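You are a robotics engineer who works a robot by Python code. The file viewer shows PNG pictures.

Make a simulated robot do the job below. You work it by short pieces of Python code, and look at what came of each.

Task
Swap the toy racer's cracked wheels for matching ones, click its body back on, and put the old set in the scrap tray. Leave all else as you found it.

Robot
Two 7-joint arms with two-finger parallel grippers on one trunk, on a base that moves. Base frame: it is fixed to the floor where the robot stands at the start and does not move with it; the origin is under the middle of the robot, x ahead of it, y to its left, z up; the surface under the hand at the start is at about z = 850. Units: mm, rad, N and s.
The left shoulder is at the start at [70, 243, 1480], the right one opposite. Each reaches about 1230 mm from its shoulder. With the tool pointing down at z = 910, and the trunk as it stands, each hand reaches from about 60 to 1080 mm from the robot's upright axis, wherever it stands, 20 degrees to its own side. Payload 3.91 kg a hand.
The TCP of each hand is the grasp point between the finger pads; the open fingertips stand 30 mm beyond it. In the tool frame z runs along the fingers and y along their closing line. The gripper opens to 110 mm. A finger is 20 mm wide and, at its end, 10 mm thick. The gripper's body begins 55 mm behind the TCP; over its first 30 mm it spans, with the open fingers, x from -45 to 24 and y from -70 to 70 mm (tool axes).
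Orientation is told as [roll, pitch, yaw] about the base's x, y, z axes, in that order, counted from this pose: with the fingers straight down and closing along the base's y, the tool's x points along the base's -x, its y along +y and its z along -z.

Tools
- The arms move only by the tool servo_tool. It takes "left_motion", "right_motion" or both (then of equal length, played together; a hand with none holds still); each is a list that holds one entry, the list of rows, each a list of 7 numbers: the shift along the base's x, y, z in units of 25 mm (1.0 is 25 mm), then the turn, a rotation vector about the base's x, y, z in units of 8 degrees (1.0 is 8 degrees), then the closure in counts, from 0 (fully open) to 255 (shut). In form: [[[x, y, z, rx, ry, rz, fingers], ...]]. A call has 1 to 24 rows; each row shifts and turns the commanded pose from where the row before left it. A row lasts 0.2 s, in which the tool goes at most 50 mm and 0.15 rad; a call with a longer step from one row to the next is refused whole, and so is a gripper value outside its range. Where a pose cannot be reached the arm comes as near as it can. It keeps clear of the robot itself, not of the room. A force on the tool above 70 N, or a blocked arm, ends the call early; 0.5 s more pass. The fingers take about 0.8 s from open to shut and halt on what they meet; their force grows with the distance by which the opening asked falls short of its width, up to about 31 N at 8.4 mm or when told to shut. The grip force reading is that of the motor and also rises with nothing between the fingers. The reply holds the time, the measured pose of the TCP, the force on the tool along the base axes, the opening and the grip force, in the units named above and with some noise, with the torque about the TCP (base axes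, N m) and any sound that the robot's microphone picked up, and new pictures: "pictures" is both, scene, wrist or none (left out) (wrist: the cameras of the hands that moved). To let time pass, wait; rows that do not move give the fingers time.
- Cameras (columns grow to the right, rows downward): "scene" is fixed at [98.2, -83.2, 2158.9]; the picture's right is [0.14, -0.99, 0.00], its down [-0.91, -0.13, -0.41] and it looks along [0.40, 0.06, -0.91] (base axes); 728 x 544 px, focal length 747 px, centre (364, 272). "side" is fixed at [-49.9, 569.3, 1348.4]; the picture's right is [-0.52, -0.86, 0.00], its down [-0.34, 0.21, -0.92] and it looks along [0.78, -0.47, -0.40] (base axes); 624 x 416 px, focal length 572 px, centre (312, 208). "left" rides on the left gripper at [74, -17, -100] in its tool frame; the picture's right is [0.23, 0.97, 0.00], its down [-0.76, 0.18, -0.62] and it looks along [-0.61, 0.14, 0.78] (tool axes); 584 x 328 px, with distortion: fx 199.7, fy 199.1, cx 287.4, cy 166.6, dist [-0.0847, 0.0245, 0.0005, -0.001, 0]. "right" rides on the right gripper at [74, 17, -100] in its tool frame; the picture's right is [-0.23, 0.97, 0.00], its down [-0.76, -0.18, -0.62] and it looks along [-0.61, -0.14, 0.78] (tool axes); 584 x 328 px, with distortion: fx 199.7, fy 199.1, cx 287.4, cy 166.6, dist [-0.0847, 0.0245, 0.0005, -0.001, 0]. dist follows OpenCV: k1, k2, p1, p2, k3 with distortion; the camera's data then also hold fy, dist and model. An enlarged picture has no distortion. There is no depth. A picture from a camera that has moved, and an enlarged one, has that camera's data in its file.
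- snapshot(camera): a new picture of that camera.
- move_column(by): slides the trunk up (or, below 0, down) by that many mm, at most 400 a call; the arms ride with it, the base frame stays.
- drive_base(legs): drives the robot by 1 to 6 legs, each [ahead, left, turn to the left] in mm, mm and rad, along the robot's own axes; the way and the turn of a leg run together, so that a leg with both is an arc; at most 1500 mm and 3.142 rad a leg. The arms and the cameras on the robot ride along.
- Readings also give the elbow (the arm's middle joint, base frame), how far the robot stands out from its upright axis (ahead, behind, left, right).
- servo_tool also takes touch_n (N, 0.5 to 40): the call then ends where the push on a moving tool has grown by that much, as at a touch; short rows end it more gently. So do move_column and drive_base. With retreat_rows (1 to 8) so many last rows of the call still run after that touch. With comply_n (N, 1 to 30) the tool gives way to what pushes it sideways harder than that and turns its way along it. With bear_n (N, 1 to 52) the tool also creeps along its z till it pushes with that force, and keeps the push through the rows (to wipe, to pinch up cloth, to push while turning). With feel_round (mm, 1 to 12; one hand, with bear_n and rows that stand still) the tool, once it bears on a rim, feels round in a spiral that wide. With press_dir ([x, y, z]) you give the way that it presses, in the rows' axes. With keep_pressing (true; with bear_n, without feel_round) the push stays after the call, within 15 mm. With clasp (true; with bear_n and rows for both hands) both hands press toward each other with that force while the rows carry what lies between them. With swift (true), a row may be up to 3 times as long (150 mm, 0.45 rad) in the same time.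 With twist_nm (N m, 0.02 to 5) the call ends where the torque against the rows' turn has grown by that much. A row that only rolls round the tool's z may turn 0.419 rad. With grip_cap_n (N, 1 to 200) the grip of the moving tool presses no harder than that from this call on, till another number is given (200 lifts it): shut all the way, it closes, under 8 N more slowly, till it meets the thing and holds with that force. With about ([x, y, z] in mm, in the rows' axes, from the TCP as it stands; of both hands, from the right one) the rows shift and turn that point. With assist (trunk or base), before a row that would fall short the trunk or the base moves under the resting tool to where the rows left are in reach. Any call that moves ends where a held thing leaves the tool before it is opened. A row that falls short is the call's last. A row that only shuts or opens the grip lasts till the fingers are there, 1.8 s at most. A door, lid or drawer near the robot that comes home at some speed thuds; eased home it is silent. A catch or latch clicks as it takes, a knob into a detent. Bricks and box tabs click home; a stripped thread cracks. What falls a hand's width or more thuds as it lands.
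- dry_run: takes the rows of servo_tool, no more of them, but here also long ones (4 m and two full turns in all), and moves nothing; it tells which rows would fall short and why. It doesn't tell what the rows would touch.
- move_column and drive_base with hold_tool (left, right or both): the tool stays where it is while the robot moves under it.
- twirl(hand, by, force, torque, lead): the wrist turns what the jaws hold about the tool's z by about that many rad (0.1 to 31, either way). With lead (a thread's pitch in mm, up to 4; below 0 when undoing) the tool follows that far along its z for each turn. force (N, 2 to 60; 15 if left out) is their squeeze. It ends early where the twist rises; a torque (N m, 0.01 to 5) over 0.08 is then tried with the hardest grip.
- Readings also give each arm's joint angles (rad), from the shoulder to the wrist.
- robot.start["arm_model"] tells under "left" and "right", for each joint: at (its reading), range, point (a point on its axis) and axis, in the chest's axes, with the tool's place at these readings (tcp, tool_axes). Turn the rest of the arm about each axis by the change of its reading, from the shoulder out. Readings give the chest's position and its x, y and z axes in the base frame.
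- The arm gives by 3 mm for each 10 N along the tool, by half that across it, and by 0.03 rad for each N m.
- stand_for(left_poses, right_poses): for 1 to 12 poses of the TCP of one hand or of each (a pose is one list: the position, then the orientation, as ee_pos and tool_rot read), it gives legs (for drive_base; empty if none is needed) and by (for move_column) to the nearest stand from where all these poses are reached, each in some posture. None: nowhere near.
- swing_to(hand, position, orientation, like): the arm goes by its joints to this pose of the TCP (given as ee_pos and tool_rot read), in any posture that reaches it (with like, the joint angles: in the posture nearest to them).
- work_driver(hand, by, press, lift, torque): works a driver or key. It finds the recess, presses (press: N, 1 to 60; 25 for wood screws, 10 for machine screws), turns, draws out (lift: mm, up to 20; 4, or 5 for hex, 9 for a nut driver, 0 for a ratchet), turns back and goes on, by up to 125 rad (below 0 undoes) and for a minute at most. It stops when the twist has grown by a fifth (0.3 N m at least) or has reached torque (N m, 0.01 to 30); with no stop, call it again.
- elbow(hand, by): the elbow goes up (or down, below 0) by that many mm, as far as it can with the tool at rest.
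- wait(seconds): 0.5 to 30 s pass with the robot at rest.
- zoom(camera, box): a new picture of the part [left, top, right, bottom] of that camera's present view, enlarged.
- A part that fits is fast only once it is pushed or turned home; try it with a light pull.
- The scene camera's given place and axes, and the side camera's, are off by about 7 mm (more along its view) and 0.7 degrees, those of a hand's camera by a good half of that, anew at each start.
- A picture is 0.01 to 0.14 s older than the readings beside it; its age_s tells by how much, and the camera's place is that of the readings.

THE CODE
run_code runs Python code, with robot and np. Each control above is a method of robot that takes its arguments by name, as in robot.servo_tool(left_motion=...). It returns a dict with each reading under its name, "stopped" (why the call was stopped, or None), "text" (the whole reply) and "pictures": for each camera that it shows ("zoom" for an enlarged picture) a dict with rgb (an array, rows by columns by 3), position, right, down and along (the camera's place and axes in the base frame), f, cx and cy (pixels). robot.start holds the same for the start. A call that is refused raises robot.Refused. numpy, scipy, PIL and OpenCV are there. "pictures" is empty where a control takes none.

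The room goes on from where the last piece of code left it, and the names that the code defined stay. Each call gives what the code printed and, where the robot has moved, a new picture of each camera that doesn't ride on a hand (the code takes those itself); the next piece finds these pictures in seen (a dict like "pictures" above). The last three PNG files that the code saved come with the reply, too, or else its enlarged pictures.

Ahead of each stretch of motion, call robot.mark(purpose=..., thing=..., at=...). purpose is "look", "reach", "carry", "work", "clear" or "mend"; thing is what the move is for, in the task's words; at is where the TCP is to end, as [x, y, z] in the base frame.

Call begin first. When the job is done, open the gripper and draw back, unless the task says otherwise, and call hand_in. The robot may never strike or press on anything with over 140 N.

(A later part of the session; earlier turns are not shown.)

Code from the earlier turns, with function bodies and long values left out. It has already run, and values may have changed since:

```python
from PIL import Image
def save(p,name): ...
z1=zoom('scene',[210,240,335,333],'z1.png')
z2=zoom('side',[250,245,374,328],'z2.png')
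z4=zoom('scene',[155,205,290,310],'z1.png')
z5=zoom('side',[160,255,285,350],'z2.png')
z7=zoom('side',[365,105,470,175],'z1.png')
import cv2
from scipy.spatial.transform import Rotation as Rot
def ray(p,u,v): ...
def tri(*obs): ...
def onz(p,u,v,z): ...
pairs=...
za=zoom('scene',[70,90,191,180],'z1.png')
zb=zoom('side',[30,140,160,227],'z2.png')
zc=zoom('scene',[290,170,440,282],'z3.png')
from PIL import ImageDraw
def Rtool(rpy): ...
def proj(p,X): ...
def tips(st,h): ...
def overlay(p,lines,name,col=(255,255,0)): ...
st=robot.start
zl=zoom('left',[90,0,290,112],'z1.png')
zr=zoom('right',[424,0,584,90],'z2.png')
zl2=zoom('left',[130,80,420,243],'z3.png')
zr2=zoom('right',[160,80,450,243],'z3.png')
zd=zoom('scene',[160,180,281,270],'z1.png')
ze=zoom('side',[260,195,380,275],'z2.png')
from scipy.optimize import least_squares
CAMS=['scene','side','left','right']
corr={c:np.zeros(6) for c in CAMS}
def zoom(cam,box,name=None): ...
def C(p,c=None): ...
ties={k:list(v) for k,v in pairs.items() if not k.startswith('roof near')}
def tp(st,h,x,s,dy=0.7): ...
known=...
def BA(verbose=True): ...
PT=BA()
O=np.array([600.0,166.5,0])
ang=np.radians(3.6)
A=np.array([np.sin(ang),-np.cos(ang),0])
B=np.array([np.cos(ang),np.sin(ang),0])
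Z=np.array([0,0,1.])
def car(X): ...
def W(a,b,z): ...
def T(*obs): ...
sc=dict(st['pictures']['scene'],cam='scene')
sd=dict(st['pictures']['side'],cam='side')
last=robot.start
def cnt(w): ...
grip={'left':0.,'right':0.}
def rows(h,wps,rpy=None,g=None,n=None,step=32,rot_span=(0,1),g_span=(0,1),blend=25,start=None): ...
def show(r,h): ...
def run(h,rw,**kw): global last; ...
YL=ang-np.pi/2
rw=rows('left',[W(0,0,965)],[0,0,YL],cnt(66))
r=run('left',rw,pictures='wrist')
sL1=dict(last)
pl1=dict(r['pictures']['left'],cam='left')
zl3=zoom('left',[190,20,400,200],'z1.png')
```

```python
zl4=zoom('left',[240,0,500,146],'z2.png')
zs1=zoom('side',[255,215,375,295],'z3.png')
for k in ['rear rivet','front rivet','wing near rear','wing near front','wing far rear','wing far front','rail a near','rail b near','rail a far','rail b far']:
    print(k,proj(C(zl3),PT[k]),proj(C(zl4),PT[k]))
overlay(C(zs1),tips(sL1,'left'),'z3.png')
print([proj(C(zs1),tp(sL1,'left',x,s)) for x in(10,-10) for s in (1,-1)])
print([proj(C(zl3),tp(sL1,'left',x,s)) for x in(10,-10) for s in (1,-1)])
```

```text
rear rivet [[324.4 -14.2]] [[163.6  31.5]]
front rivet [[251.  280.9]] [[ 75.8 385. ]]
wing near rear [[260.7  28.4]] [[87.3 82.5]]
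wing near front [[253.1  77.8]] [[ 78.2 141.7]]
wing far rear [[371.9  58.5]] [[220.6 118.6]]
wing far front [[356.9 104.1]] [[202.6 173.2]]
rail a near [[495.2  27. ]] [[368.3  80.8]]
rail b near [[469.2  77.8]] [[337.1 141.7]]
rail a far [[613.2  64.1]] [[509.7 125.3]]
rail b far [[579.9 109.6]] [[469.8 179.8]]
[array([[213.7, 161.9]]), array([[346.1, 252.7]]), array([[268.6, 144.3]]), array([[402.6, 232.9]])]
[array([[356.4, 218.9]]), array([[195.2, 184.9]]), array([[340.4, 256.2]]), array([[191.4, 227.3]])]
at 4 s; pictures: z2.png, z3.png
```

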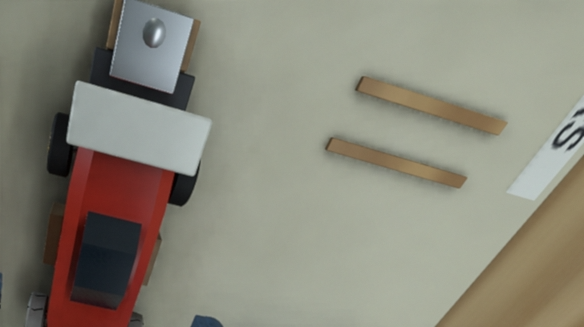

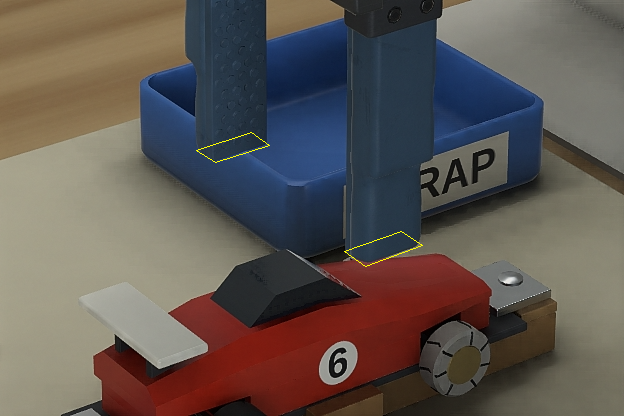

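```python
def camrel(p,s,h):
    R=Rtool(s[h+'_tool_rot']);return R.T@(p['position']-np.array(s[h+'_ee_pos'])),(R.T@p['along']).round(4).tolist(),(R.T@p['right']).round(4).tolist()
for p in (pl1,zl3,zl4): print(p['position'],camrel(p,sL1,'left'))
print(camrel(zl,st,'left'),camrel(zr,st,'right'))
for k,uv in {'rear rivet':(154,32),'wing near rear':(76,81),'wing near front':(67,142),'wing far rear':(212,119),'wing far front':(194,176),'rail a near':(360,84),'rail b near':(329,144),'rail a far':(504,129),'rail b far':(464,182),'label near right':(507,193),'label far right':(534,200)}.items(): ties[k].append((zl4,*uv))
ties['front rivet'].append((zl3,247,281))
known+=[(zl3,352,223,tp(sL1,'left',10,1),2),(zl3,190,187,tp(sL1,'left',10,-1),2),(zl3,337,258,tp(sL1,'left',-10,1),2),(zl3,187,227,tp(sL1,'left',-10,-1),2),
(zs1,346,252,tp(sL1,'left',10,-1),2),(zs1,214,161,tp(sL1,'left',10,1),2),(zs1,267,144,tp(sL1,'left',-10,1),2)]
PT=BA()
```

```text
[ 575.4  238.6 1066.4] (array([ 74. , -17.3, -99.3]), [-0.606, 0.1415, 0.7827], [0.227, 0.9739, -0.0003])
[ 575.4  238.6 1066.4] (array([ 74. , -17.3, -99.3]), [-0.606, 0.1415, 0.7827], [0.227, 0.9739, -0.0003])
[ 575.4  238.6 1066.4] (array([ 74. , -17.3, -99.3]), [-0.606, 0.1415, 0.7827], [0.227, 0.9739, -0.0003])
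(array([ 75.6, -16.3, -98.4]), [-0.6079, 0.1441, 0.7808], [0.2308, 0.973, 0.0001]) (array([  74. ,   15.7, -100.6]), [-0.6077, -0.1395, 0.7819], [-0.2244, 0.9744, -0.0006])
scene [-3.7  1.8 -2.5] [-0.17, 0.0, 0.03]
side [ 5.2  1.7 -7.1] [-0.1, 0.21, 0.05]
left [ 3.9 -1.1  2.2] [0.46, -0.22, -0.27]
right [1.  2.1 5.9] [0.06, -0.03, 0.15]
rms 0.610877489541635 max 3.4732165912329833
rear rivet [593.  247.7 884.2] [[-0.0, 0.0], [0.0, -0.0], [1.0, 0.0]]
front rivet [603.6  86.1 883.7] [[-0.0, -0.0], [0.0, 0.0], [-0.0, 1.0]]
rear hub [566.2 204.7 881.5] [[-0.0, -0.0], [0.0, 0.0]]
front hub [571.6 125.3 881.1] [[-0.0, -0.0], [0.0, 0.0]]
six [578.7 165.7 890.8] [[-0.0, -0.0], [0.0, 0.0]]
wing near rear [572.5 228.7 913.3] [[-1.0, 0.0], [0.0, 0.0], [1.0, 1.0]]
wing near front [573.8 212.3 913.3] [[-1.0, 0.0], [1.0, -0.0], [1.0, 0.0]]
wing far rear [615.3 231.8 914.8] [[0.0, 0.0], [-1.0, -0.0], [-0.0, 0.0]]
wing far front [616.9 215.3 914. ] [[1.0, 0.0], [-0.0, -0.0], [0.0, -1.0]]
roof far rear [607.3 183.2 915. ] [[0.0, 0.0], [-0.0, -0.0]]
roof far front [608.9 165.3 914.5] [[0.0, 1.0], [-1.0, -0.0]]
spare hub [658.7 331.1 873.5] [[0.0, 0.0], [-0.0, -0.0]]
blue hub [558.7 324.5 870.7] [[0.0, 0.0], [-0.0, -0.0]]
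rail a near [678.9 257.9 864.5] [[0.0, 0.0], [0.0, 0.0], [1.0, -1.0]]
rail b near [680.3 236.  864.5] [[0.0, 0.0], [1.0, 0.0], [1.0, -0.0]]
rail a far [746.5 262.3 864.5] [[1.0, -1.0], [-0.0, 1.0], [-1.0, 1.0], [0.0, 0.0], [-1.0, -1.0]]
rail b far [747.7 240.4 864.6] [[0.0, -0.0], [1.0, 1.0], [0.0, 0.0], [1.0, 0.0], [-0.0, 0.0]]
label near right [771.9 242.9 862.4] [[-0.0, -0.0], [-1.0, -1.0], [-0.0, -1.0], [-1.0, 0.0], [-1.0, -1.0]]
label far right [787.5 243.8 862.4] [[0.0, 0.0], [-2.0, -1.0], [0.0, -1.0], [-1.0, -1.0], [0.0, -0.0]]
label near left [761.8 392.4 863.9] [[0.0, -0.0], [0.0, -0.0]]
label far left [778.1 393.6 863. ] [[-0.0, 0.0], [-0.0, 0.0]]
scrap tl [677.2 101.5 887.1] [[-0.0, -0.0], [0.0, 0.0]]
scrap tr [681.4  31.9 887.3] [[-0.0, -0.0], [0.0, 0.0]]
[[4.0, -1.0], [1.0, -2.0], [0.0, -1.0], [1.0, 0.0], [-0.0, 0.0], [-0.0, 1.0], [0.0, -1.0], [-1.0, -1.0], [-1.0, 1.0], [-1.0, 4.0], [-7.0, -1.0], [-5.0, 3.0], [0.0, 1.0], [-0.0, 7.0], [0.0, -3.0], [0.0, -1.0], [0.0, -2.0], [2.0, -1.0], [-1.0, -0.0], [1.0, 1.0], [-2.0, 1.0], [-2.0, 1.0], [0.0, 0.0]]
at 4 s; pictures: none, as the robot has not moved
```

```python
np.set_printoptions(precision=2,suppress=True)
for i in range(4):
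    r=robot.snapshot(camera='left');print(r.keys() if i==0 else '',r.get('t'),r.get('left_ee_pos'),r.get('left_tool_rot'),r['pictures']['left']['position'],r['pictures']['left']['along'].round(4).tolist())
print(r['text'])
```

```text
dict_keys(['stopped', 'text', 'taken', 'pictures']) None None None [ 575.4  238.6 1066.4] [0.1835, -0.5968, -0.7811]
 None None None [ 575.4  238.6 1066.4] [0.1835, -0.5968, -0.7811]
 None None None [ 575.4  238.6 1066.4] [0.1835, -0.5968, -0.7811]
 None None None [ 575.4  238.6 1066.4] [0.1835, -0.5968, -0.7811]
taken
at 4 s; pictures: none, as the robot has not moved
```

```python
O=np.array([598.3,166.9,0]);ang=np.radians(3.72)
A=np.array([np.sin(ang),-np.cos(ang),0]);B=np.array([np.cos(ang),np.sin(ang),0]);YL=ang-np.pi/2;YR=ang+np.pi/2
robot.mark(purpose='reach',thing="toy racer's body",at=W(0,0,914).tolist())
r=run('left',rows('left',[W(0,0,914)],[0,0,YL],cnt(52),n=6),pictures='wrist')
sL2=dict(last);print(car(last['left_ee_pos']))
zl5=zoom('left',[170,40,410,220],'z1.png')
zs2=zoom('side',[255,245,375,325],'z2.png')
print(camrel(zl5,sL2,'left'))
```

```text
t 5.9 left [599.0, 167.1, 913.4] [-0.003, -0.004, -1.502] F [0.2, 0.3, 0.4] M [-0.02, -0.02, 0.01] open 53.1 gf 0.1 stopped None
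[ -0.15   0.71 913.4 ]
(array([ 74.14, -17.21, -98.75]), [-0.6061, 0.139, 0.7831], [0.2249, 0.9744, 0.0011])
at 6 s; pictures: scene, side, z1.png, z2.png
```

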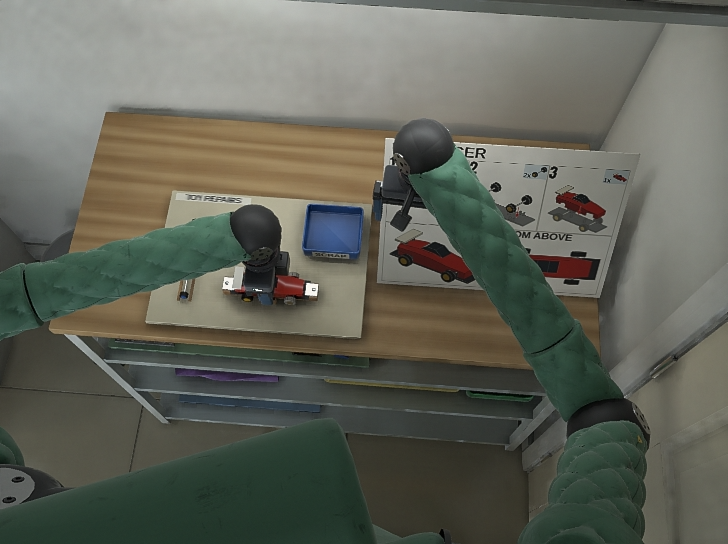

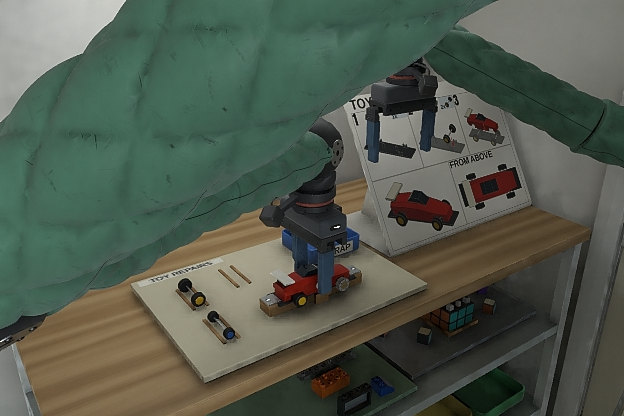

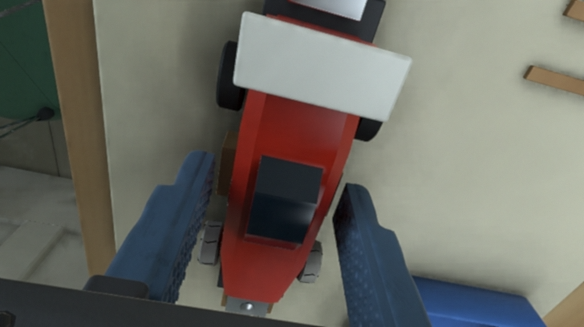

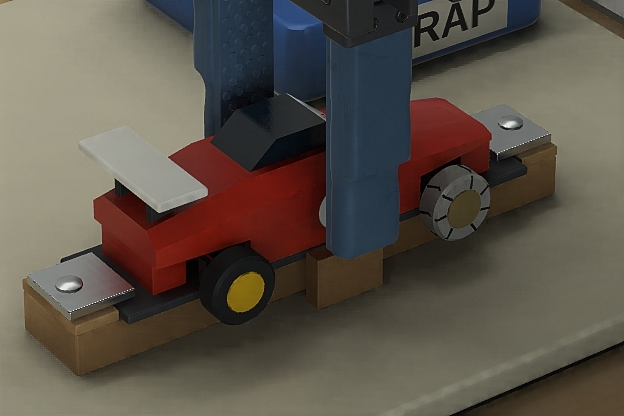

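```python
def still(g,n): return [[0,0,0,0,0,0,float(g)] for _ in range(n)]
def rel(d,n,g,rv=(0,0,0)): return [[*map(float,np.array(d)/25/n),*map(float,np.degrees(rv)/8/n),float(g)] for _ in range(n)]
r=run('left',still(255,4),pictures='wrist')
sL3=dict(last);print(car(last['left_ee_pos']))
zl6=zoom('left',[170,40,410,220],'z1.png')
zs3=zoom('side',[255,245,375,325],'z2.png')
zc3=zoom('scene',[210,240,335,333])
print(zl6['position'],zl5['position'])
```

```text
t 7.3 left [599.5, 167.3, 913.2] [-0.007, -0.001, -1.503] F [-0.5, 1.1, -0.4] M [-0.1, -0.03, 0.01] open 37.4 gf 30.8 stopped None
    left_mean force: [-0.26, 0.13, -0.17]
    right_mean force: [-0.07, 0.1, 0.22]
[ -0.32   1.22 913.2 ]
[ 578.   241.  1011.3] [ 577.   240.3 1011.9]
at 7 s; pictures: scene, side, z1.png, z2.png
```

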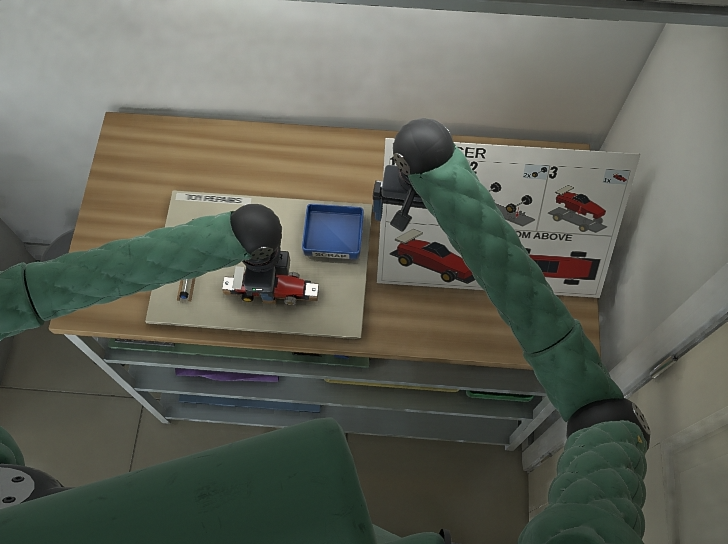

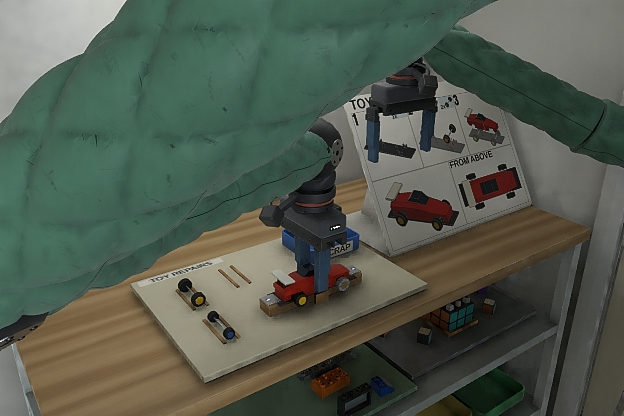

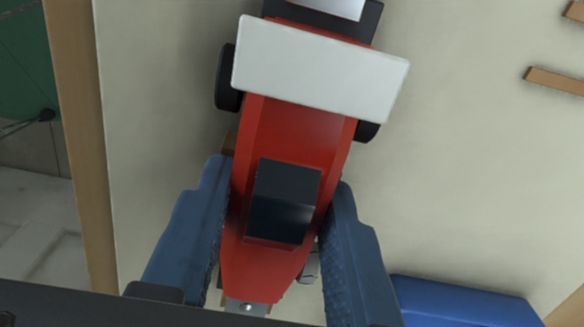

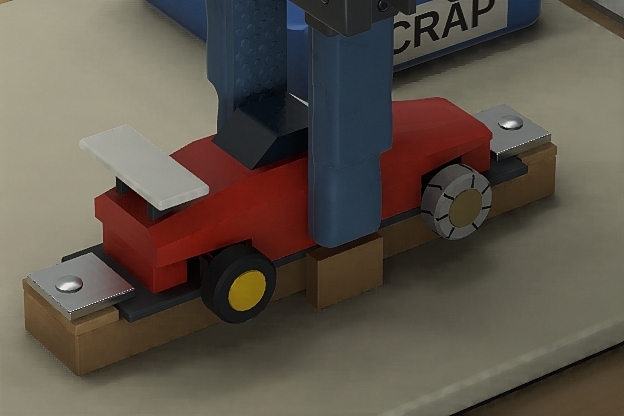

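```python
PB=np.array(sL3['left_ee_pos'])
robot.mark(purpose='work',thing="toy racer's body",at=(PB+[0,0,32]).tolist())
r=run('left',rel([0,0,16],8,255)+rel([0,0,16],3,255),pictures='wrist')
sL4=dict(last);print(car(last['left_ee_pos']));print(r['text'][:200])
zl7=zoom('left',[170,40,410,220],'z1.png')
zs4=zoom('side',[255,245,375,325],'z2.png')
```

```text
t 10.0 left [598.4, 166.3, 945.2] [-0.006, -0.002, -1.505] F [-0.5, 1.2, -0.2] M [-0.02, 0.02, -0.01] open 37.4 gf 30.5 stopped None
    heard: pop
[  0.61   0.06 945.2 ]
t: 10.0
left_ee_pos: [598.4, 166.3, 945.2]
left_tool_rot: [-0.006, -0.002, -1.505]
left_wrist_force: [-0.5, 1.2, -0.2]
left_moment: [-0.02, 0.02, -0.01]
left_opening: 37.4
left_gripper_force: 30.5
lef
at 10 s; pictures: scene, side, z1.png, z2.png
```

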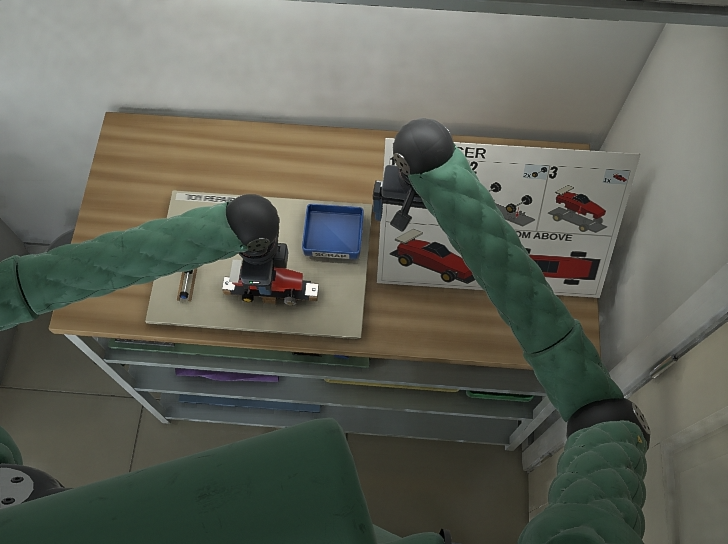

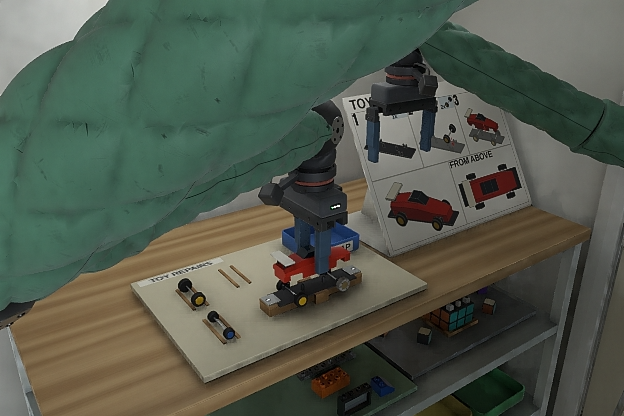

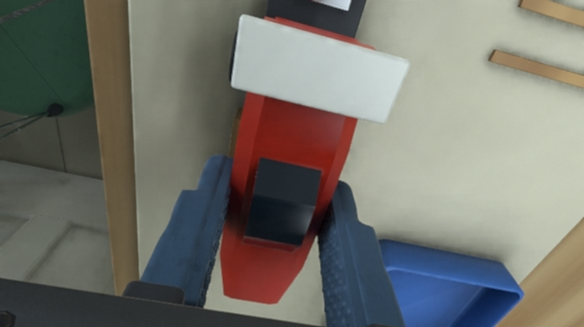

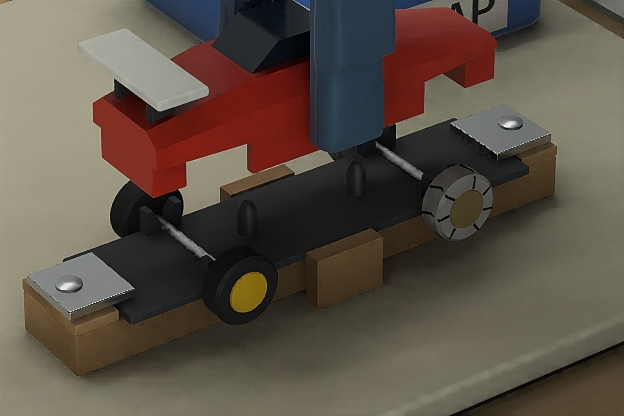

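```python
PARK=[600,480,1010]
robot.mark(purpose='carry',thing="toy racer's body",at=PARK)
r=run('left',rows('left',[[598.5,185,990],PARK],blend=40))
zc4=zoom('scene',[210,240,335,333],'z1.png')
zs5=zoom('side',[270,255,374,324],'z2.png')
```

```text
t 13.0 left [598.8, 480.7, 1010.8] [-0.006, -0.002, -1.505] F [-0.2, 0.4, -0.3] M [-0.02, -0.03, 0.02] open 37.4 gf 31.0 stopped None
at 13 s; pictures: scene, side, z1.png, z2.png
```

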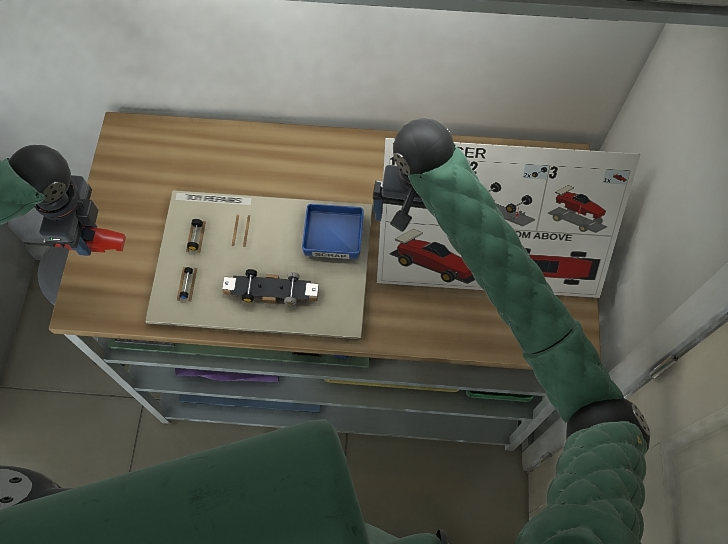

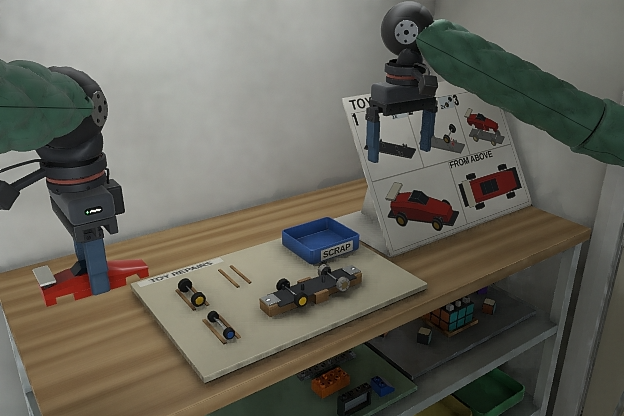

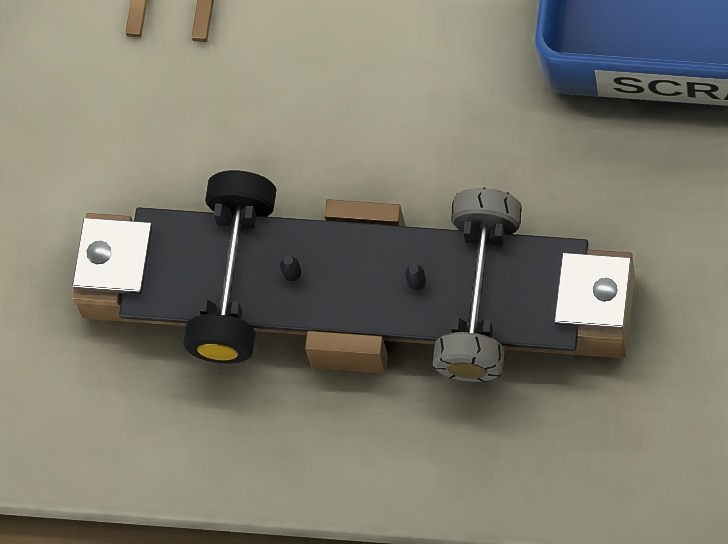

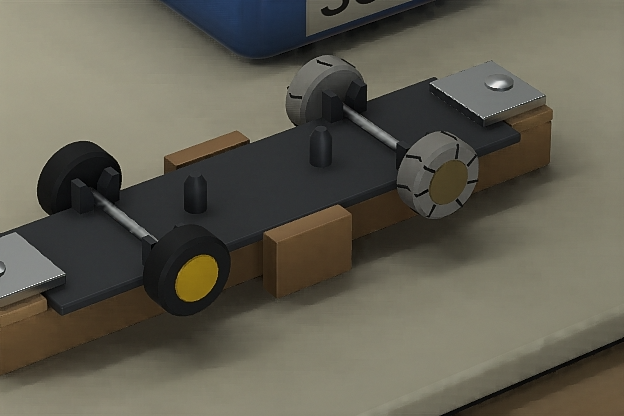

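```python
def blob(p,uv,kind,rad=32):
    im=np.asarray(p['rgb']).astype(float);yy,xx=np.mgrid[:im.shape[0],:im.shape[1]]
    R_,G_,B_=im[...,0],im[...,1],im[...,2]
    m=(R_-B_>(55 if kind=='y' else 22))&(G_>0.72*R_)&((xx-uv[0])**2+(yy-uv[1])**2<rad**2)
    n,lab=cv2.connectedComponents(m.astype('uint8'));m=lab==lab[int(uv[1]),int(uv[0])]
    return float(xx[m].mean()),float(yy[m].mean())
zc5=zoom('scene',[135,190,256,280]);zs6=zoom('side',[145,258,249,327])
o1=blob(zc4,(467,370),'o');o2=blob(zs5,(448,182),'o');print(o1,o2);HF=T((zc4,*o1),(zs5,*o2));print('front hub',HF,car(HF[0]))
o1=blob(zc4,(217,352),'y');o2=blob(zs5,(197,277),'y');print(o1,o2);HR=T((zc4,*o1),(zs5,*o2));print('rear hub',HR,car(HR[0]))
o1=blob(zc5,proj(C(zc5),PT['spare hub'])[0],'y');o2=blob(zs6,proj(C(zs6),PT['spare hub'])[0],'y');HS=T((zc5,*o1),(zs6,*o2));print('spare hub',HS,car(HS[0]))
for k,o in {'peg r':((zc4,289,260),(zs5,195,175)),'peg f':((zc4,414,268),(zs5,321,128))}.items(): X,e=T(*o);print(k,car(X),e)
def wheelset(c,d,hl=29.5,r=11,w=9):
    d=np.array(d)/np.linalg.norm(d);e1=np.cross(d,Z);e1/=np.linalg.norm(e1);e2=np.cross(e1,d);t=np.linspace(0,2*np.pi,40)[:,None]
    cir=lambda s,r:c+s*d+r*(np.cos(t)*e1+np.sin(t)*e2)
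    return [cir(-hl,6.5),cir(-hl+1,r),cir(-hl+w,r),cir(hl-1,r),cir(hl-w,r),np.array([c-hl*d,c+hl*d])]
def crop_overlay(p,lines,c,half=110,k=3):
    q=C(p);u,v=proj(q,c)[0];l,t=int(u-half),int(v-half)
    im=Image.fromarray(np.asarray(p['rgb']).astype('uint8')).crop((l,t,l+2*half,t+2*half)).resize((2*half*k,2*half*k),Image.BICUBIC)
    im=im.point(lambda x:int(255*(x/255)**0.7));d=ImageDraw.Draw(im)
    for L in lines: d.line([tuple((a-[l,t]+0.5)*k) for a in proj(q,L)],fill=(0,255,0))
    return im
def hcat(ims,name):
    o=Image.new('RGB',(sum(i.width for i in ims),max(i.height for i in ims)));x=0
    for i in ims:o.paste(i,(x,0));x+=i.width
    o.save(name)
cF=HF[0]+29.5*B;cS=HS[0]+29.5*B
hcat([crop_overlay(zc4,wheelset(cF,B),cF),crop_overlay(zs5,wheelset(cF,B),cF)],'z1.png')
hcat([crop_overlay(zc5,wheelset(cS,B),cS),crop_overlay(zs6,wheelset(cS,B),cS)],'z2.png')
rw=rows('right',[[630,15,1040],W(40.3,0,950)],[0,0,YR],cnt(76),rot_span=(0.1,1),blend=60)
print(len(rw),robot.dry_run(right_motion=[rw])['text'])
```

```text
(466.18543046357615, 370.0662251655629) (448.07636068237207, 181.7229894394801)
front hub (array([570.81, 125.08, 881.32]), [0.1, 0.1]) [ 39.95 -30.15 881.32]
(216.90631364562117, 351.62932790224033) (196.3575717144763, 277.9506337558372)
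rear hub (array([565.8 , 204.09, 881.3 ]), [0.0, 0.0]) [-39.22 -30.02 881.3 ]
spare hub (array([658.53, 331.11, 873.75]), [0.2, 0.2]) [-159.96   70.75  873.75]
peg r [-19.28  -0.25 889.13] [0.1, 0.1]
peg f [ 20.66  -0.22 889.57] [0.0, 0.0]
19 every row is in reach
at 13 s; pictures: scene, side, z1.png, z2.png
```

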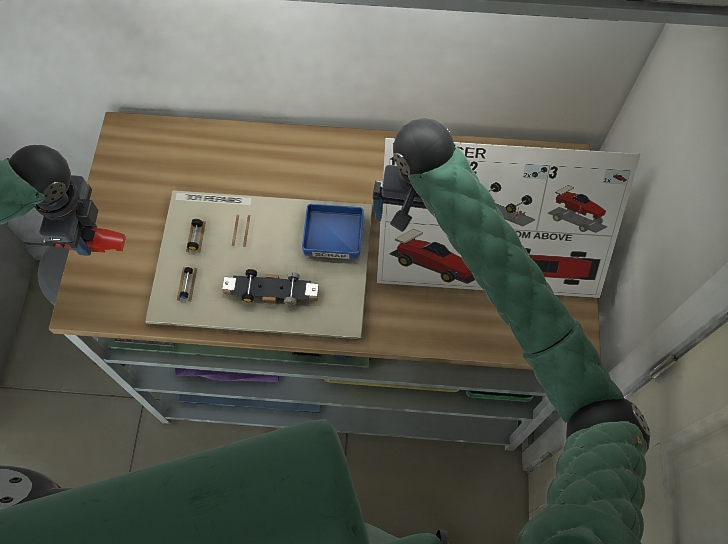

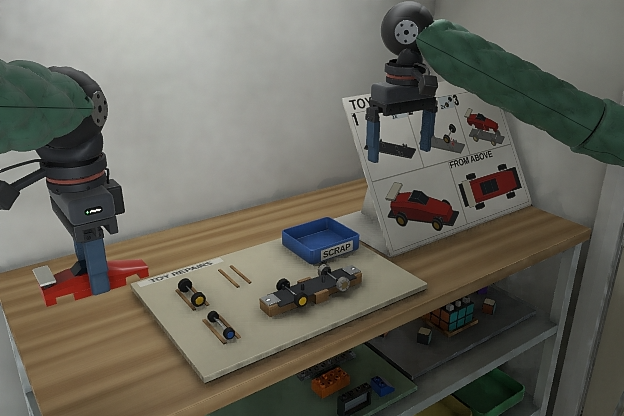

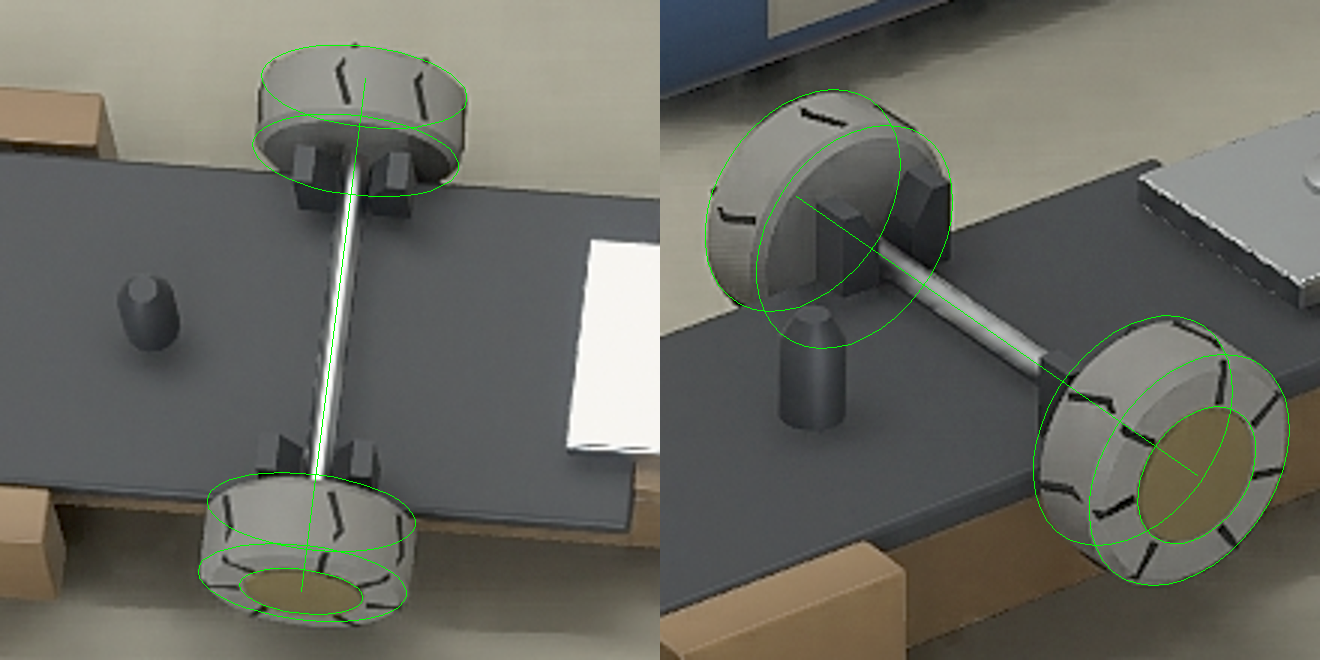

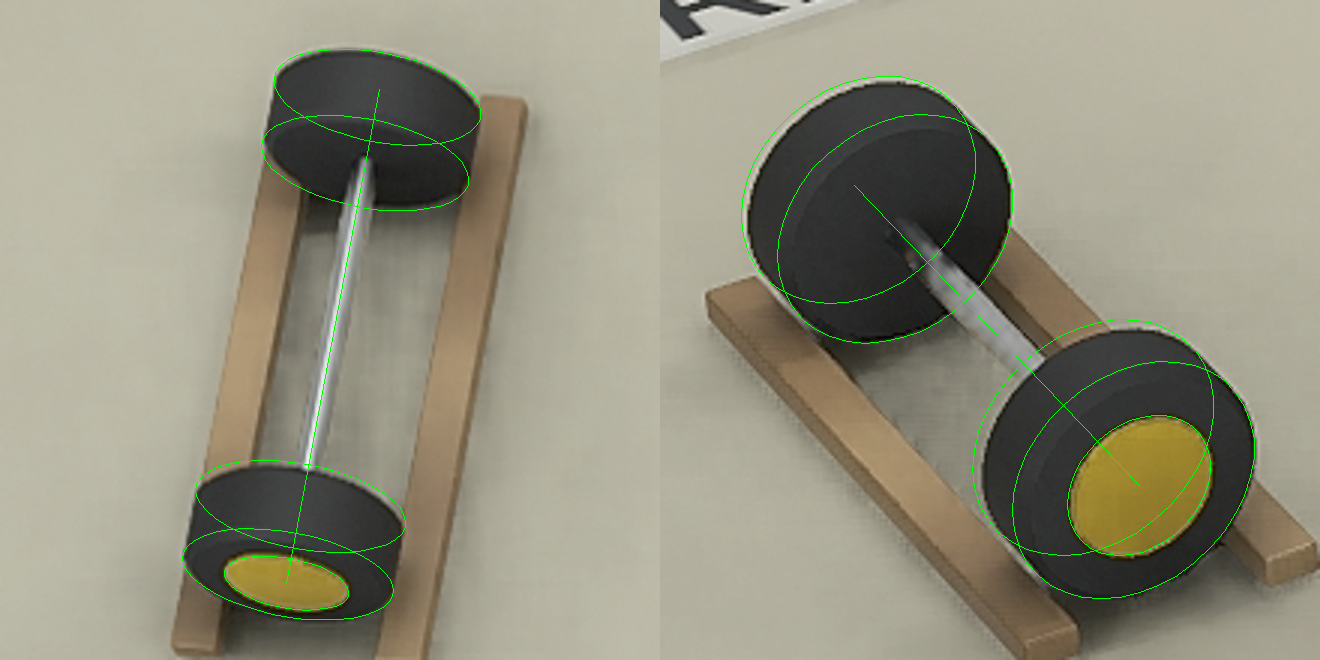

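```python
robot.mark(purpose='reach',thing="cracked wheels",at=(cF+[0,0,23]).tolist())
rw=rows('right',[[630,15,1040],cF+[0,0,62]],[0,0,YR],cnt(76),rot_span=(0.1,1),blend=60)
r=run('right',rw,pictures='wrist');sR1=dict(last)
print(car(last['right_ee_pos']),last['right_joint angles'],last['right_elbow'])
zr3=zoom('right',[170,0,420,200],'z1.png')
zs7=zoom('side',[290,230,394,299]);overlay(C(zs7),tips(sR1,'right'),'z2.png')
overlay(C(zr3),tips(sR1,'right')+wheelset(cF,B)+[[PT['front rivet']],[PT['rear rivet']]],'z3.png')
print(camrel(zr3,sR1,'right'))
```

```text
t 14.2 right [685.0, -58.2, 1046.9] [-0.007, 0.0, 0.023] F [0.0, -0.1, 0.6] M [-0.01, -0.01, -0.05] open 104.0 gf 0.0 stopped stopped in row 5 (right hand): the arm was blocked; the commanded pose is now the measured one
[ 230.25   71.91 1046.9 ] [0.59, 0.387, -0.785, 1.876, 0.724, -1.977, 0.904] [374.7, -419.5, 1071.1]
(array([  73.94,   15.69, -101.51]), [-0.6078, -0.1416, 0.7814], [-0.2269, 0.9739, -0.0])
at 14 s; pictures: scene, side, z1.png, z2.png, z3.png
```

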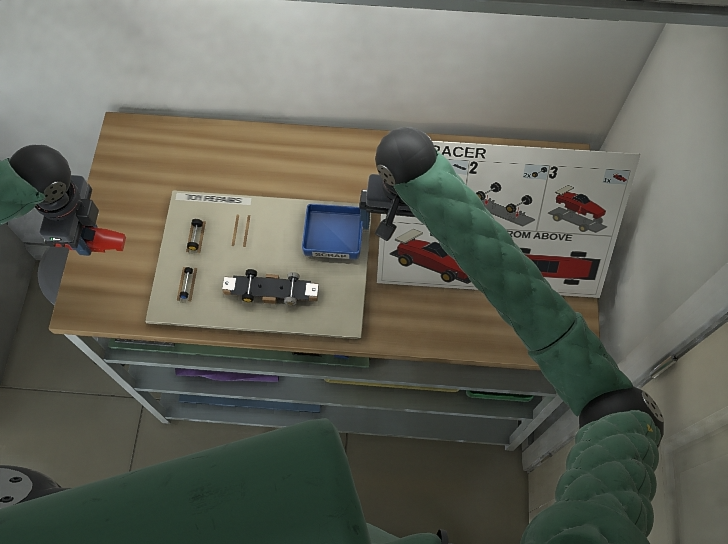

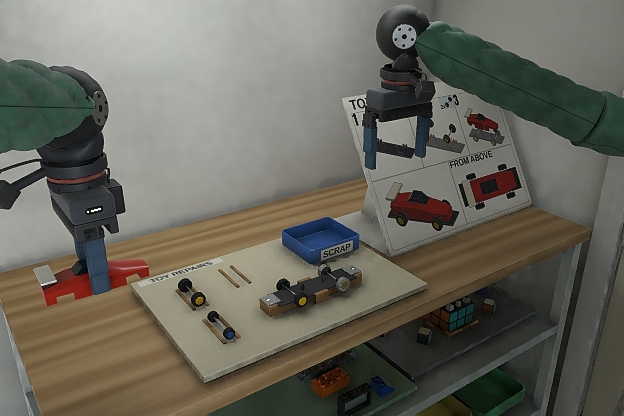

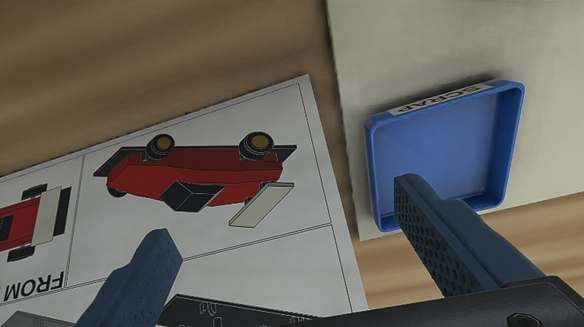

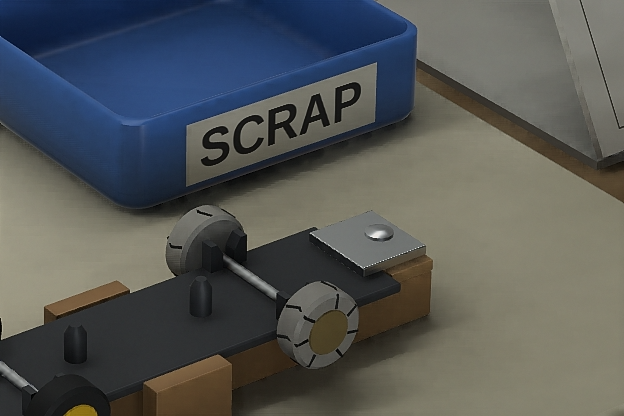

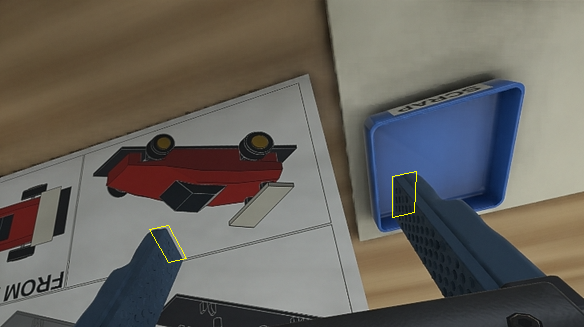

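```python
print(r['text'])
ze1=zoom('scene',[490,290,728,544],'z1.png')
ze2=zoom('scene',[580,350,720,455],'z2.png')
ze3=zoom('side',[430,60,624,416],'z3.png')
for uv in [(528,470),(528,500),(510,449)]: print(uv,onz(C(sc),*uv,0))
for uv in [(600,370),(590,145),(50,330)]: print(uv,onz(C(sc),*uv,851))
print(proj(C(sc),last['right_elbow']))
```

```text
t: 14.2
left_ee_pos: [601.0, 479.5, 1010.7]
left_tool_rot: [-0.006, -0.002, -1.505]
left_wrist_force: [-0.2, -0.5, -0.3]
left_moment: [0.0, 0.0, 0.01]
left_opening: 37.4
left_gripper_force: 30.6
left_joint angles: [0.635, 1.279, -1.042, 1.977, 1.192, -1.325, -0.827]
left_elbow: [197.8, 749.1, 1340.6]
right_ee_pos: [685.0, -58.2, 1046.9]
right_tool_rot: [-0.007, 0.0, 0.023]
right_wrist_force: [0.0, -0.1, 0.6]
right_moment: [-0.01, -0.01, -0.05]
right_opening: 104.0
right_gripper_force: 0.0
right_joint angles: [0.59, 0.387, -0.785, 1.876, 0.724, -1.977, 0.904]
right_elbow: [374.7, -419.5, 1071.1]
right joints allow a turn about the tool's z of: [2.094, -4.189]
the right forearm leant on something, up to 20 N
trunk travel left (down, up): [-926.0, 14.0]
robot x, y, heading: [-0.4, 1.9, -0.002]
stands out: [750.0, 270.0, 846.0, 511.0]
chest position: [12.6, 4.4, 1479.9]
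chest axes: [[1.0, -0.0002, -0.0077], [0.0002, 1.0, -0.0029], [0.0077, 0.0029, 1.0]]
stops so far: 1
stopped in row 5 (right hand): the arm was blocked; the commanded pose is now the measured one
(528, 470) [ 495.26 -491.38    0.  ]
(528, 500) [ 413.32 -495.74    0.  ]
(510, 449) [ 546.93 -437.28    0.  ]
(600, 370) [ 533.49 -448.88  851.  ]
(590, 145) [1015.2  -421.24  851.  ]
(50, 330) [467.31 560.29 851.  ]
[[621.7 429. ]]
at 14 s; pictures: z1.png, z2.png, z3.png
```

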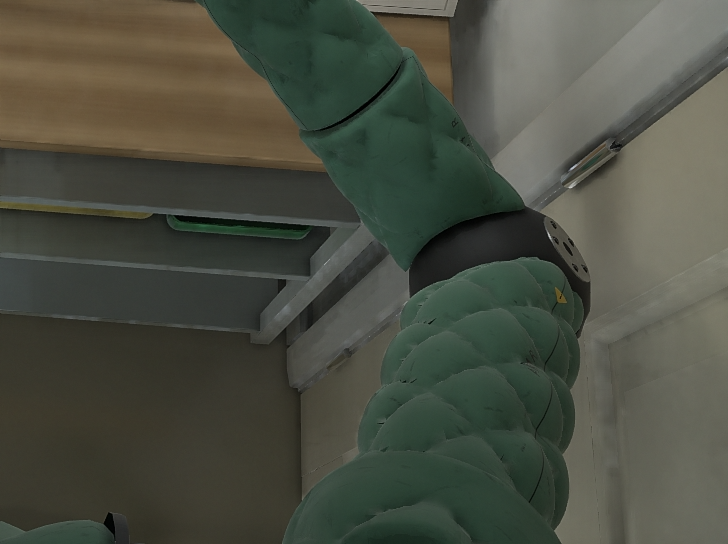

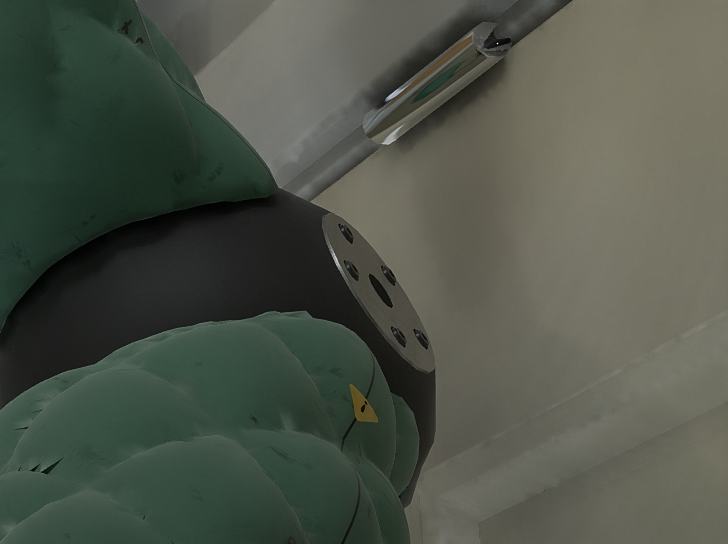

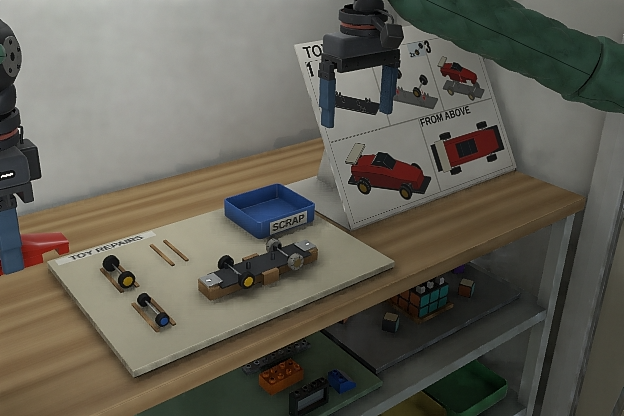

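```python
grip['right']=cnt(104)
AM=robot.start['arm_model']
def fk(h,q,s=None,shift=(0,0,0)):
    s=s or last;m=AM[h];R=np.eye(3);t=np.zeros(3);pts=[]
    for i in range(7):
        p=np.array(m['point'][i]);a=np.array(m['axis'][i]);a=a/np.linalg.norm(a);pts.append(R@p+t)
        Ri=Rot.from_rotvec(a*(q[i]-m['at'][i])).as_matrix();t=t+R@(p-Ri@p);R=R@Ri
    Cx=np.array(s['chest axes']).T;c=np.array(s['chest position'])+shift
    return Cx@(R@np.array(m['tcp'])+t)+c,Cx@R@np.array(m['tool_axes']).T,np.array(pts)@Cx.T+c
P,R,pts=fk('right',last['right_joint angles']);print(P,pts[3])
def ik(h,P,rpy,j6,shift=(0,0,0)):
    Rt=Rtool(rpy);q0=np.array(last[h+'_joint angles'])
    def f(q):
        p,R,_=fk(h,q,shift=shift);return np.r_[p-P,300*Rot.from_matrix(R@Rt.T).as_rotvec(),300*(q[5]-j6)]
    s=least_squares(f,q0);return s.x,fk(h,s.x,shift=shift)[2][3],round(s.cost,2)
for sh in (0,150):
  for nm,P in {'here':[685,-58+sh,1047],'above old':[600,127,945],'old':[600,127,904],'tray':[730,70,950],'spare':[688,333,897],'park':[680,-50,1000]}.items():
    print(sh,nm,[ik('right',np.array(P),[0,0,YR],j,(0,sh,0))[1].round(0).tolist() for j in(-1.95,-1.8,-1.65)])
print('left floor corner',onz(C(sc),25,245,0),onz(C(sc),0,220,0),onz(C(sc),0,290,0),onz(C(sc),0,460,0))
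r0=robot.snapshot(camera='left');pl=dict(r0['pictures']['left'],cam='left');save(pl,'left.png')
ze1=zoom('scene',[0,120,300,544],'z1.png')
pl0={'position':np.array([694.3,419.4,1129.6]),'right':zl['right'],'down':zl['down'],'along':zl['along'],'f':199.7,'fy':199.1,'cx':287.4,'cy':166.6,'dist':pl['dist'],'cam':'left'}
for uv in[(392,102),(460,163),(535,228),(556,245),(583,235)]: print(uv,onz(C(pl0),*uv,0))
```

```text
[ 677.16  -60.72 1053.54] [ 375.96 -421.79 1071.4 ]
0 here [[383.0, -424.0, 1077.0], [425.0, -476.0, 1145.0], [462.0, -506.0, 1215.0]]
0 above old [[284.0, -231.0, 983.0], [390.0, -319.0, 1050.0], [459.0, -353.0, 1120.0]]
0 old [[205.0, -147.0, 965.0], [338.0, -292.0, 1012.0], [423.0, -341.0, 1082.0]]
0 tray [[296.0, -135.0, 1000.0], [402.0, -299.0, 1057.0], [463.0, -353.0, 1125.0]]
0 spare [[322.0, -7.0, 1062.0], [322.0, -7.0, 1062.0], [395.0, -73.0, 1082.0]]
0 park [[341.0, -384.0, 1034.0], [395.0, -452.0, 1101.0], [440.0, -489.0, 1171.0]]
150 here [[383.0, -274.0, 1077.0], [425.0, -326.0, 1145.0], [462.0, -356.0, 1215.0]]
150 above old [[252.0, -199.0, 982.0], [333.0, -288.0, 1050.0], [397.0, -330.0, 1120.0]]
150 old [[158.0, -55.0, 947.0], [287.0, -255.0, 1012.0], [362.0, -313.0, 1082.0]]
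150 tray [[295.0, -125.0, 989.0], [362.0, -258.0, 1056.0], [411.0, -316.0, 1125.0]]
150 spare [[286.0, 57.0, 1006.0], [319.0, 4.0, 1009.0], [431.0, -96.0, 1077.0]]
150 park [[283.0, -311.0, 1033.0], [320.0, -387.0, 1101.0], [357.0, -432.0, 1172.0]]
left floor corner [ 976.41 1144.64    0.  ] [1052.15 1254.38    0.  ] [ 814.84 1171.79    0.  ] [311.83 996.74   0.  ]
(392, 102) [ 943.21 1104.14    0.  ]
(460, 163) [1221.92 1859.21    0.  ]
(535, 228) [1743.2  3296.36    0.  ]
(556, 245) [1943.64 3836.38    0.  ]
(583, 235) [1718.38 3838.55    0.  ]
at 14 s; pictures: left.png, z1.png
```

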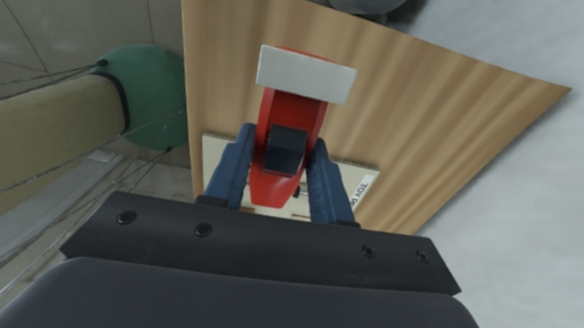

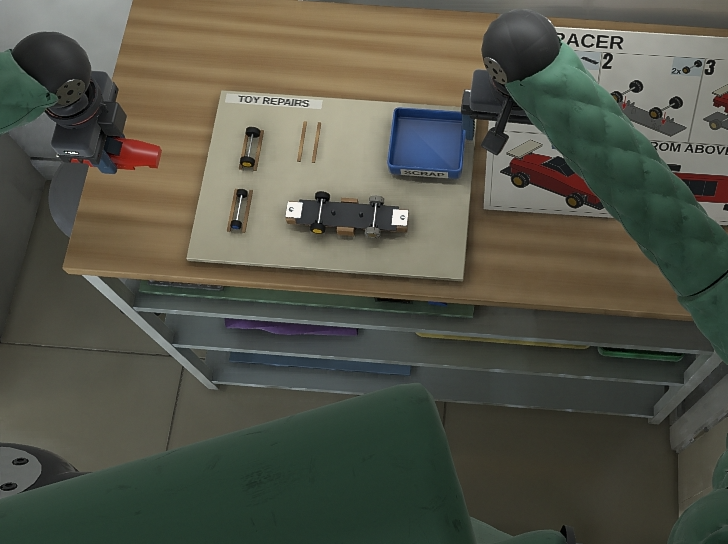

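```python
robot.mark(purpose='mend',thing="cracked wheels",at=[685,72,1047])
r=robot.drive_base(legs=[[0,130,0]],hold_tool='left');last={**last,**r};print(r['text'])
def show(r,h):
    print('t',r['t'],h,r[h+'_ee_pos'],r[h+'_tool_rot'],'F',r[h+'_wrist_force'],'M',r[h+'_moment'],'open',r[h+'_opening'],'gf',r[h+'_gripper_force'],'elbow',r[h+'_elbow'],'q',r[h+'_joint angles'],'stopped',r['stopped'])
    for l in r['text'].split('\n'):
        if 'mean' in l or not l.startswith(('t:','left_','right_','trunk','chest','robot x')): print('   ',l)
```

```text
t: 17.3
left_ee_pos: [600.0, 481.3, 1010.7]
left_tool_rot: [-0.006, -0.002, -1.505]
left_wrist_force: [-0.4, 0.2, -1.1]
left_moment: [-0.02, 0.0, -0.01]
left_opening: 37.4
left_gripper_force: 30.7
left_joint angles: [0.663, 1.101, -1.059, 2.065, 1.086, -1.464, -0.618]
left_elbow: [254.0, 839.3, 1278.1]
right_ee_pos: [683.8, 73.3, 1047.0]
right_tool_rot: [-0.009, 0.001, 0.023]
right_wrist_force: [-0.3, 0.0, -0.6]
right_moment: [-0.01, -0.02, -0.01]
right_opening: 101.0
right_gripper_force: 0.1
right_joint angles: [0.59, 0.386, -0.785, 1.876, 0.724, -1.979, 0.906]
right_elbow: [376.0, -291.0, 1071.4]
trunk travel left (down, up): [-926.0, 14.0]
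robot x, y, heading: [-5.5, 132.9, -0.001]
stands out: [751.0, 270.0, 808.0, 510.0]
chest position: [11.0, 136.1, 1479.6]
chest axes: [[1.0, 0.0003, -0.008], [-0.0003, 1.0, -0.0037], [0.008, 0.0037, 1.0]]
stops so far: 1
at 17 s; pictures: scene, side
```

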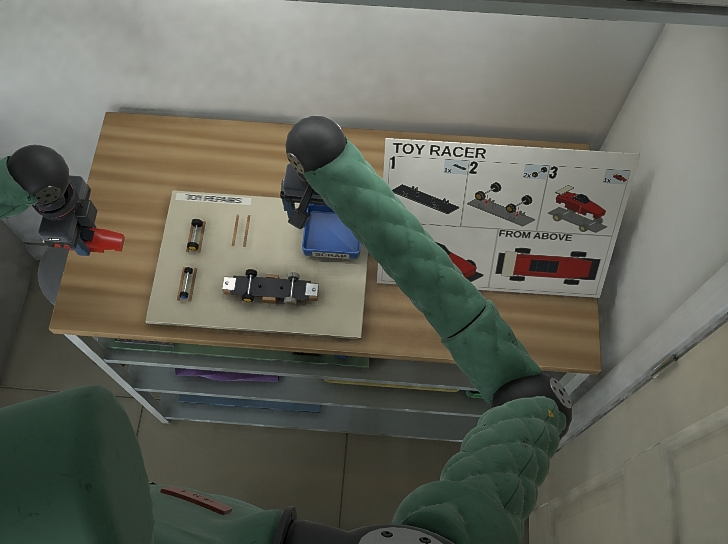

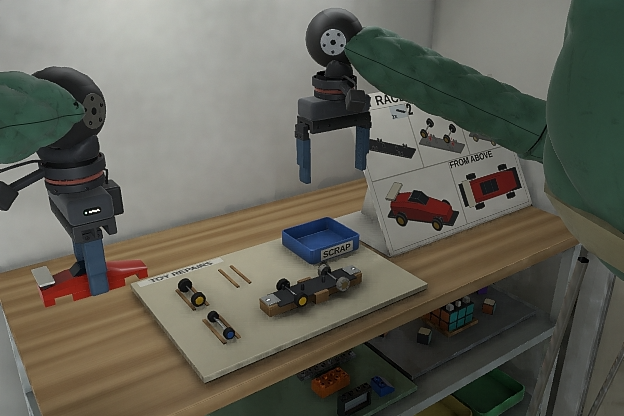

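```python
grip['right']=cnt(101)
robot.mark(purpose='reach',thing="cracked wheels",at=(cF+[0,0,23]).tolist())
rw=rows('right',[cF+[0,0,62]],[0,0,YR],cnt(76))
r=run('right',rw,pictures='wrist');sR1=dict(last)
print(car(last['right_ee_pos']))
zr3=zoom('right',[170,0,420,200],'z1.png')
zs7=zoom('side',[290,230,394,299]);overlay(C(zs7),tips(sR1,'right'),'z2.png')
overlay(C(zr3),tips(sR1,'right')+wheelset(cF,B)+[[PT['front rivet']],[PT['rear rivet']]],'z3.png')
print(camrel(zr3,sR1,'right'))
```

```text
t 22.0 right [598.7, 126.1, 945.9] [0.002, -0.005, 1.635] F [-0.1, 0.0, -0.4] M [0.03, -0.03, -0.02] open 75.2 gf 0.1 elbow [432.3, -348.7, 1154.7] q [0.827, 0.524, -1.375, 1.902, 0.904, -1.578, -0.328] stopped None
    right joints allow a turn about the tool's z of: [4.014, -2.967]
    stands out: [660.0, 270.0, 807.0, 561.0]
    stops so far: 1
[ 40.74  -2.25 945.9 ]
(array([ 73.53,  14.68, -99.14]), [-0.6047, -0.1419, 0.7836], [-0.226, 0.9742, 0.0021])
at 22 s; pictures: scene, side, z1.png, z2.png, z3.png
```

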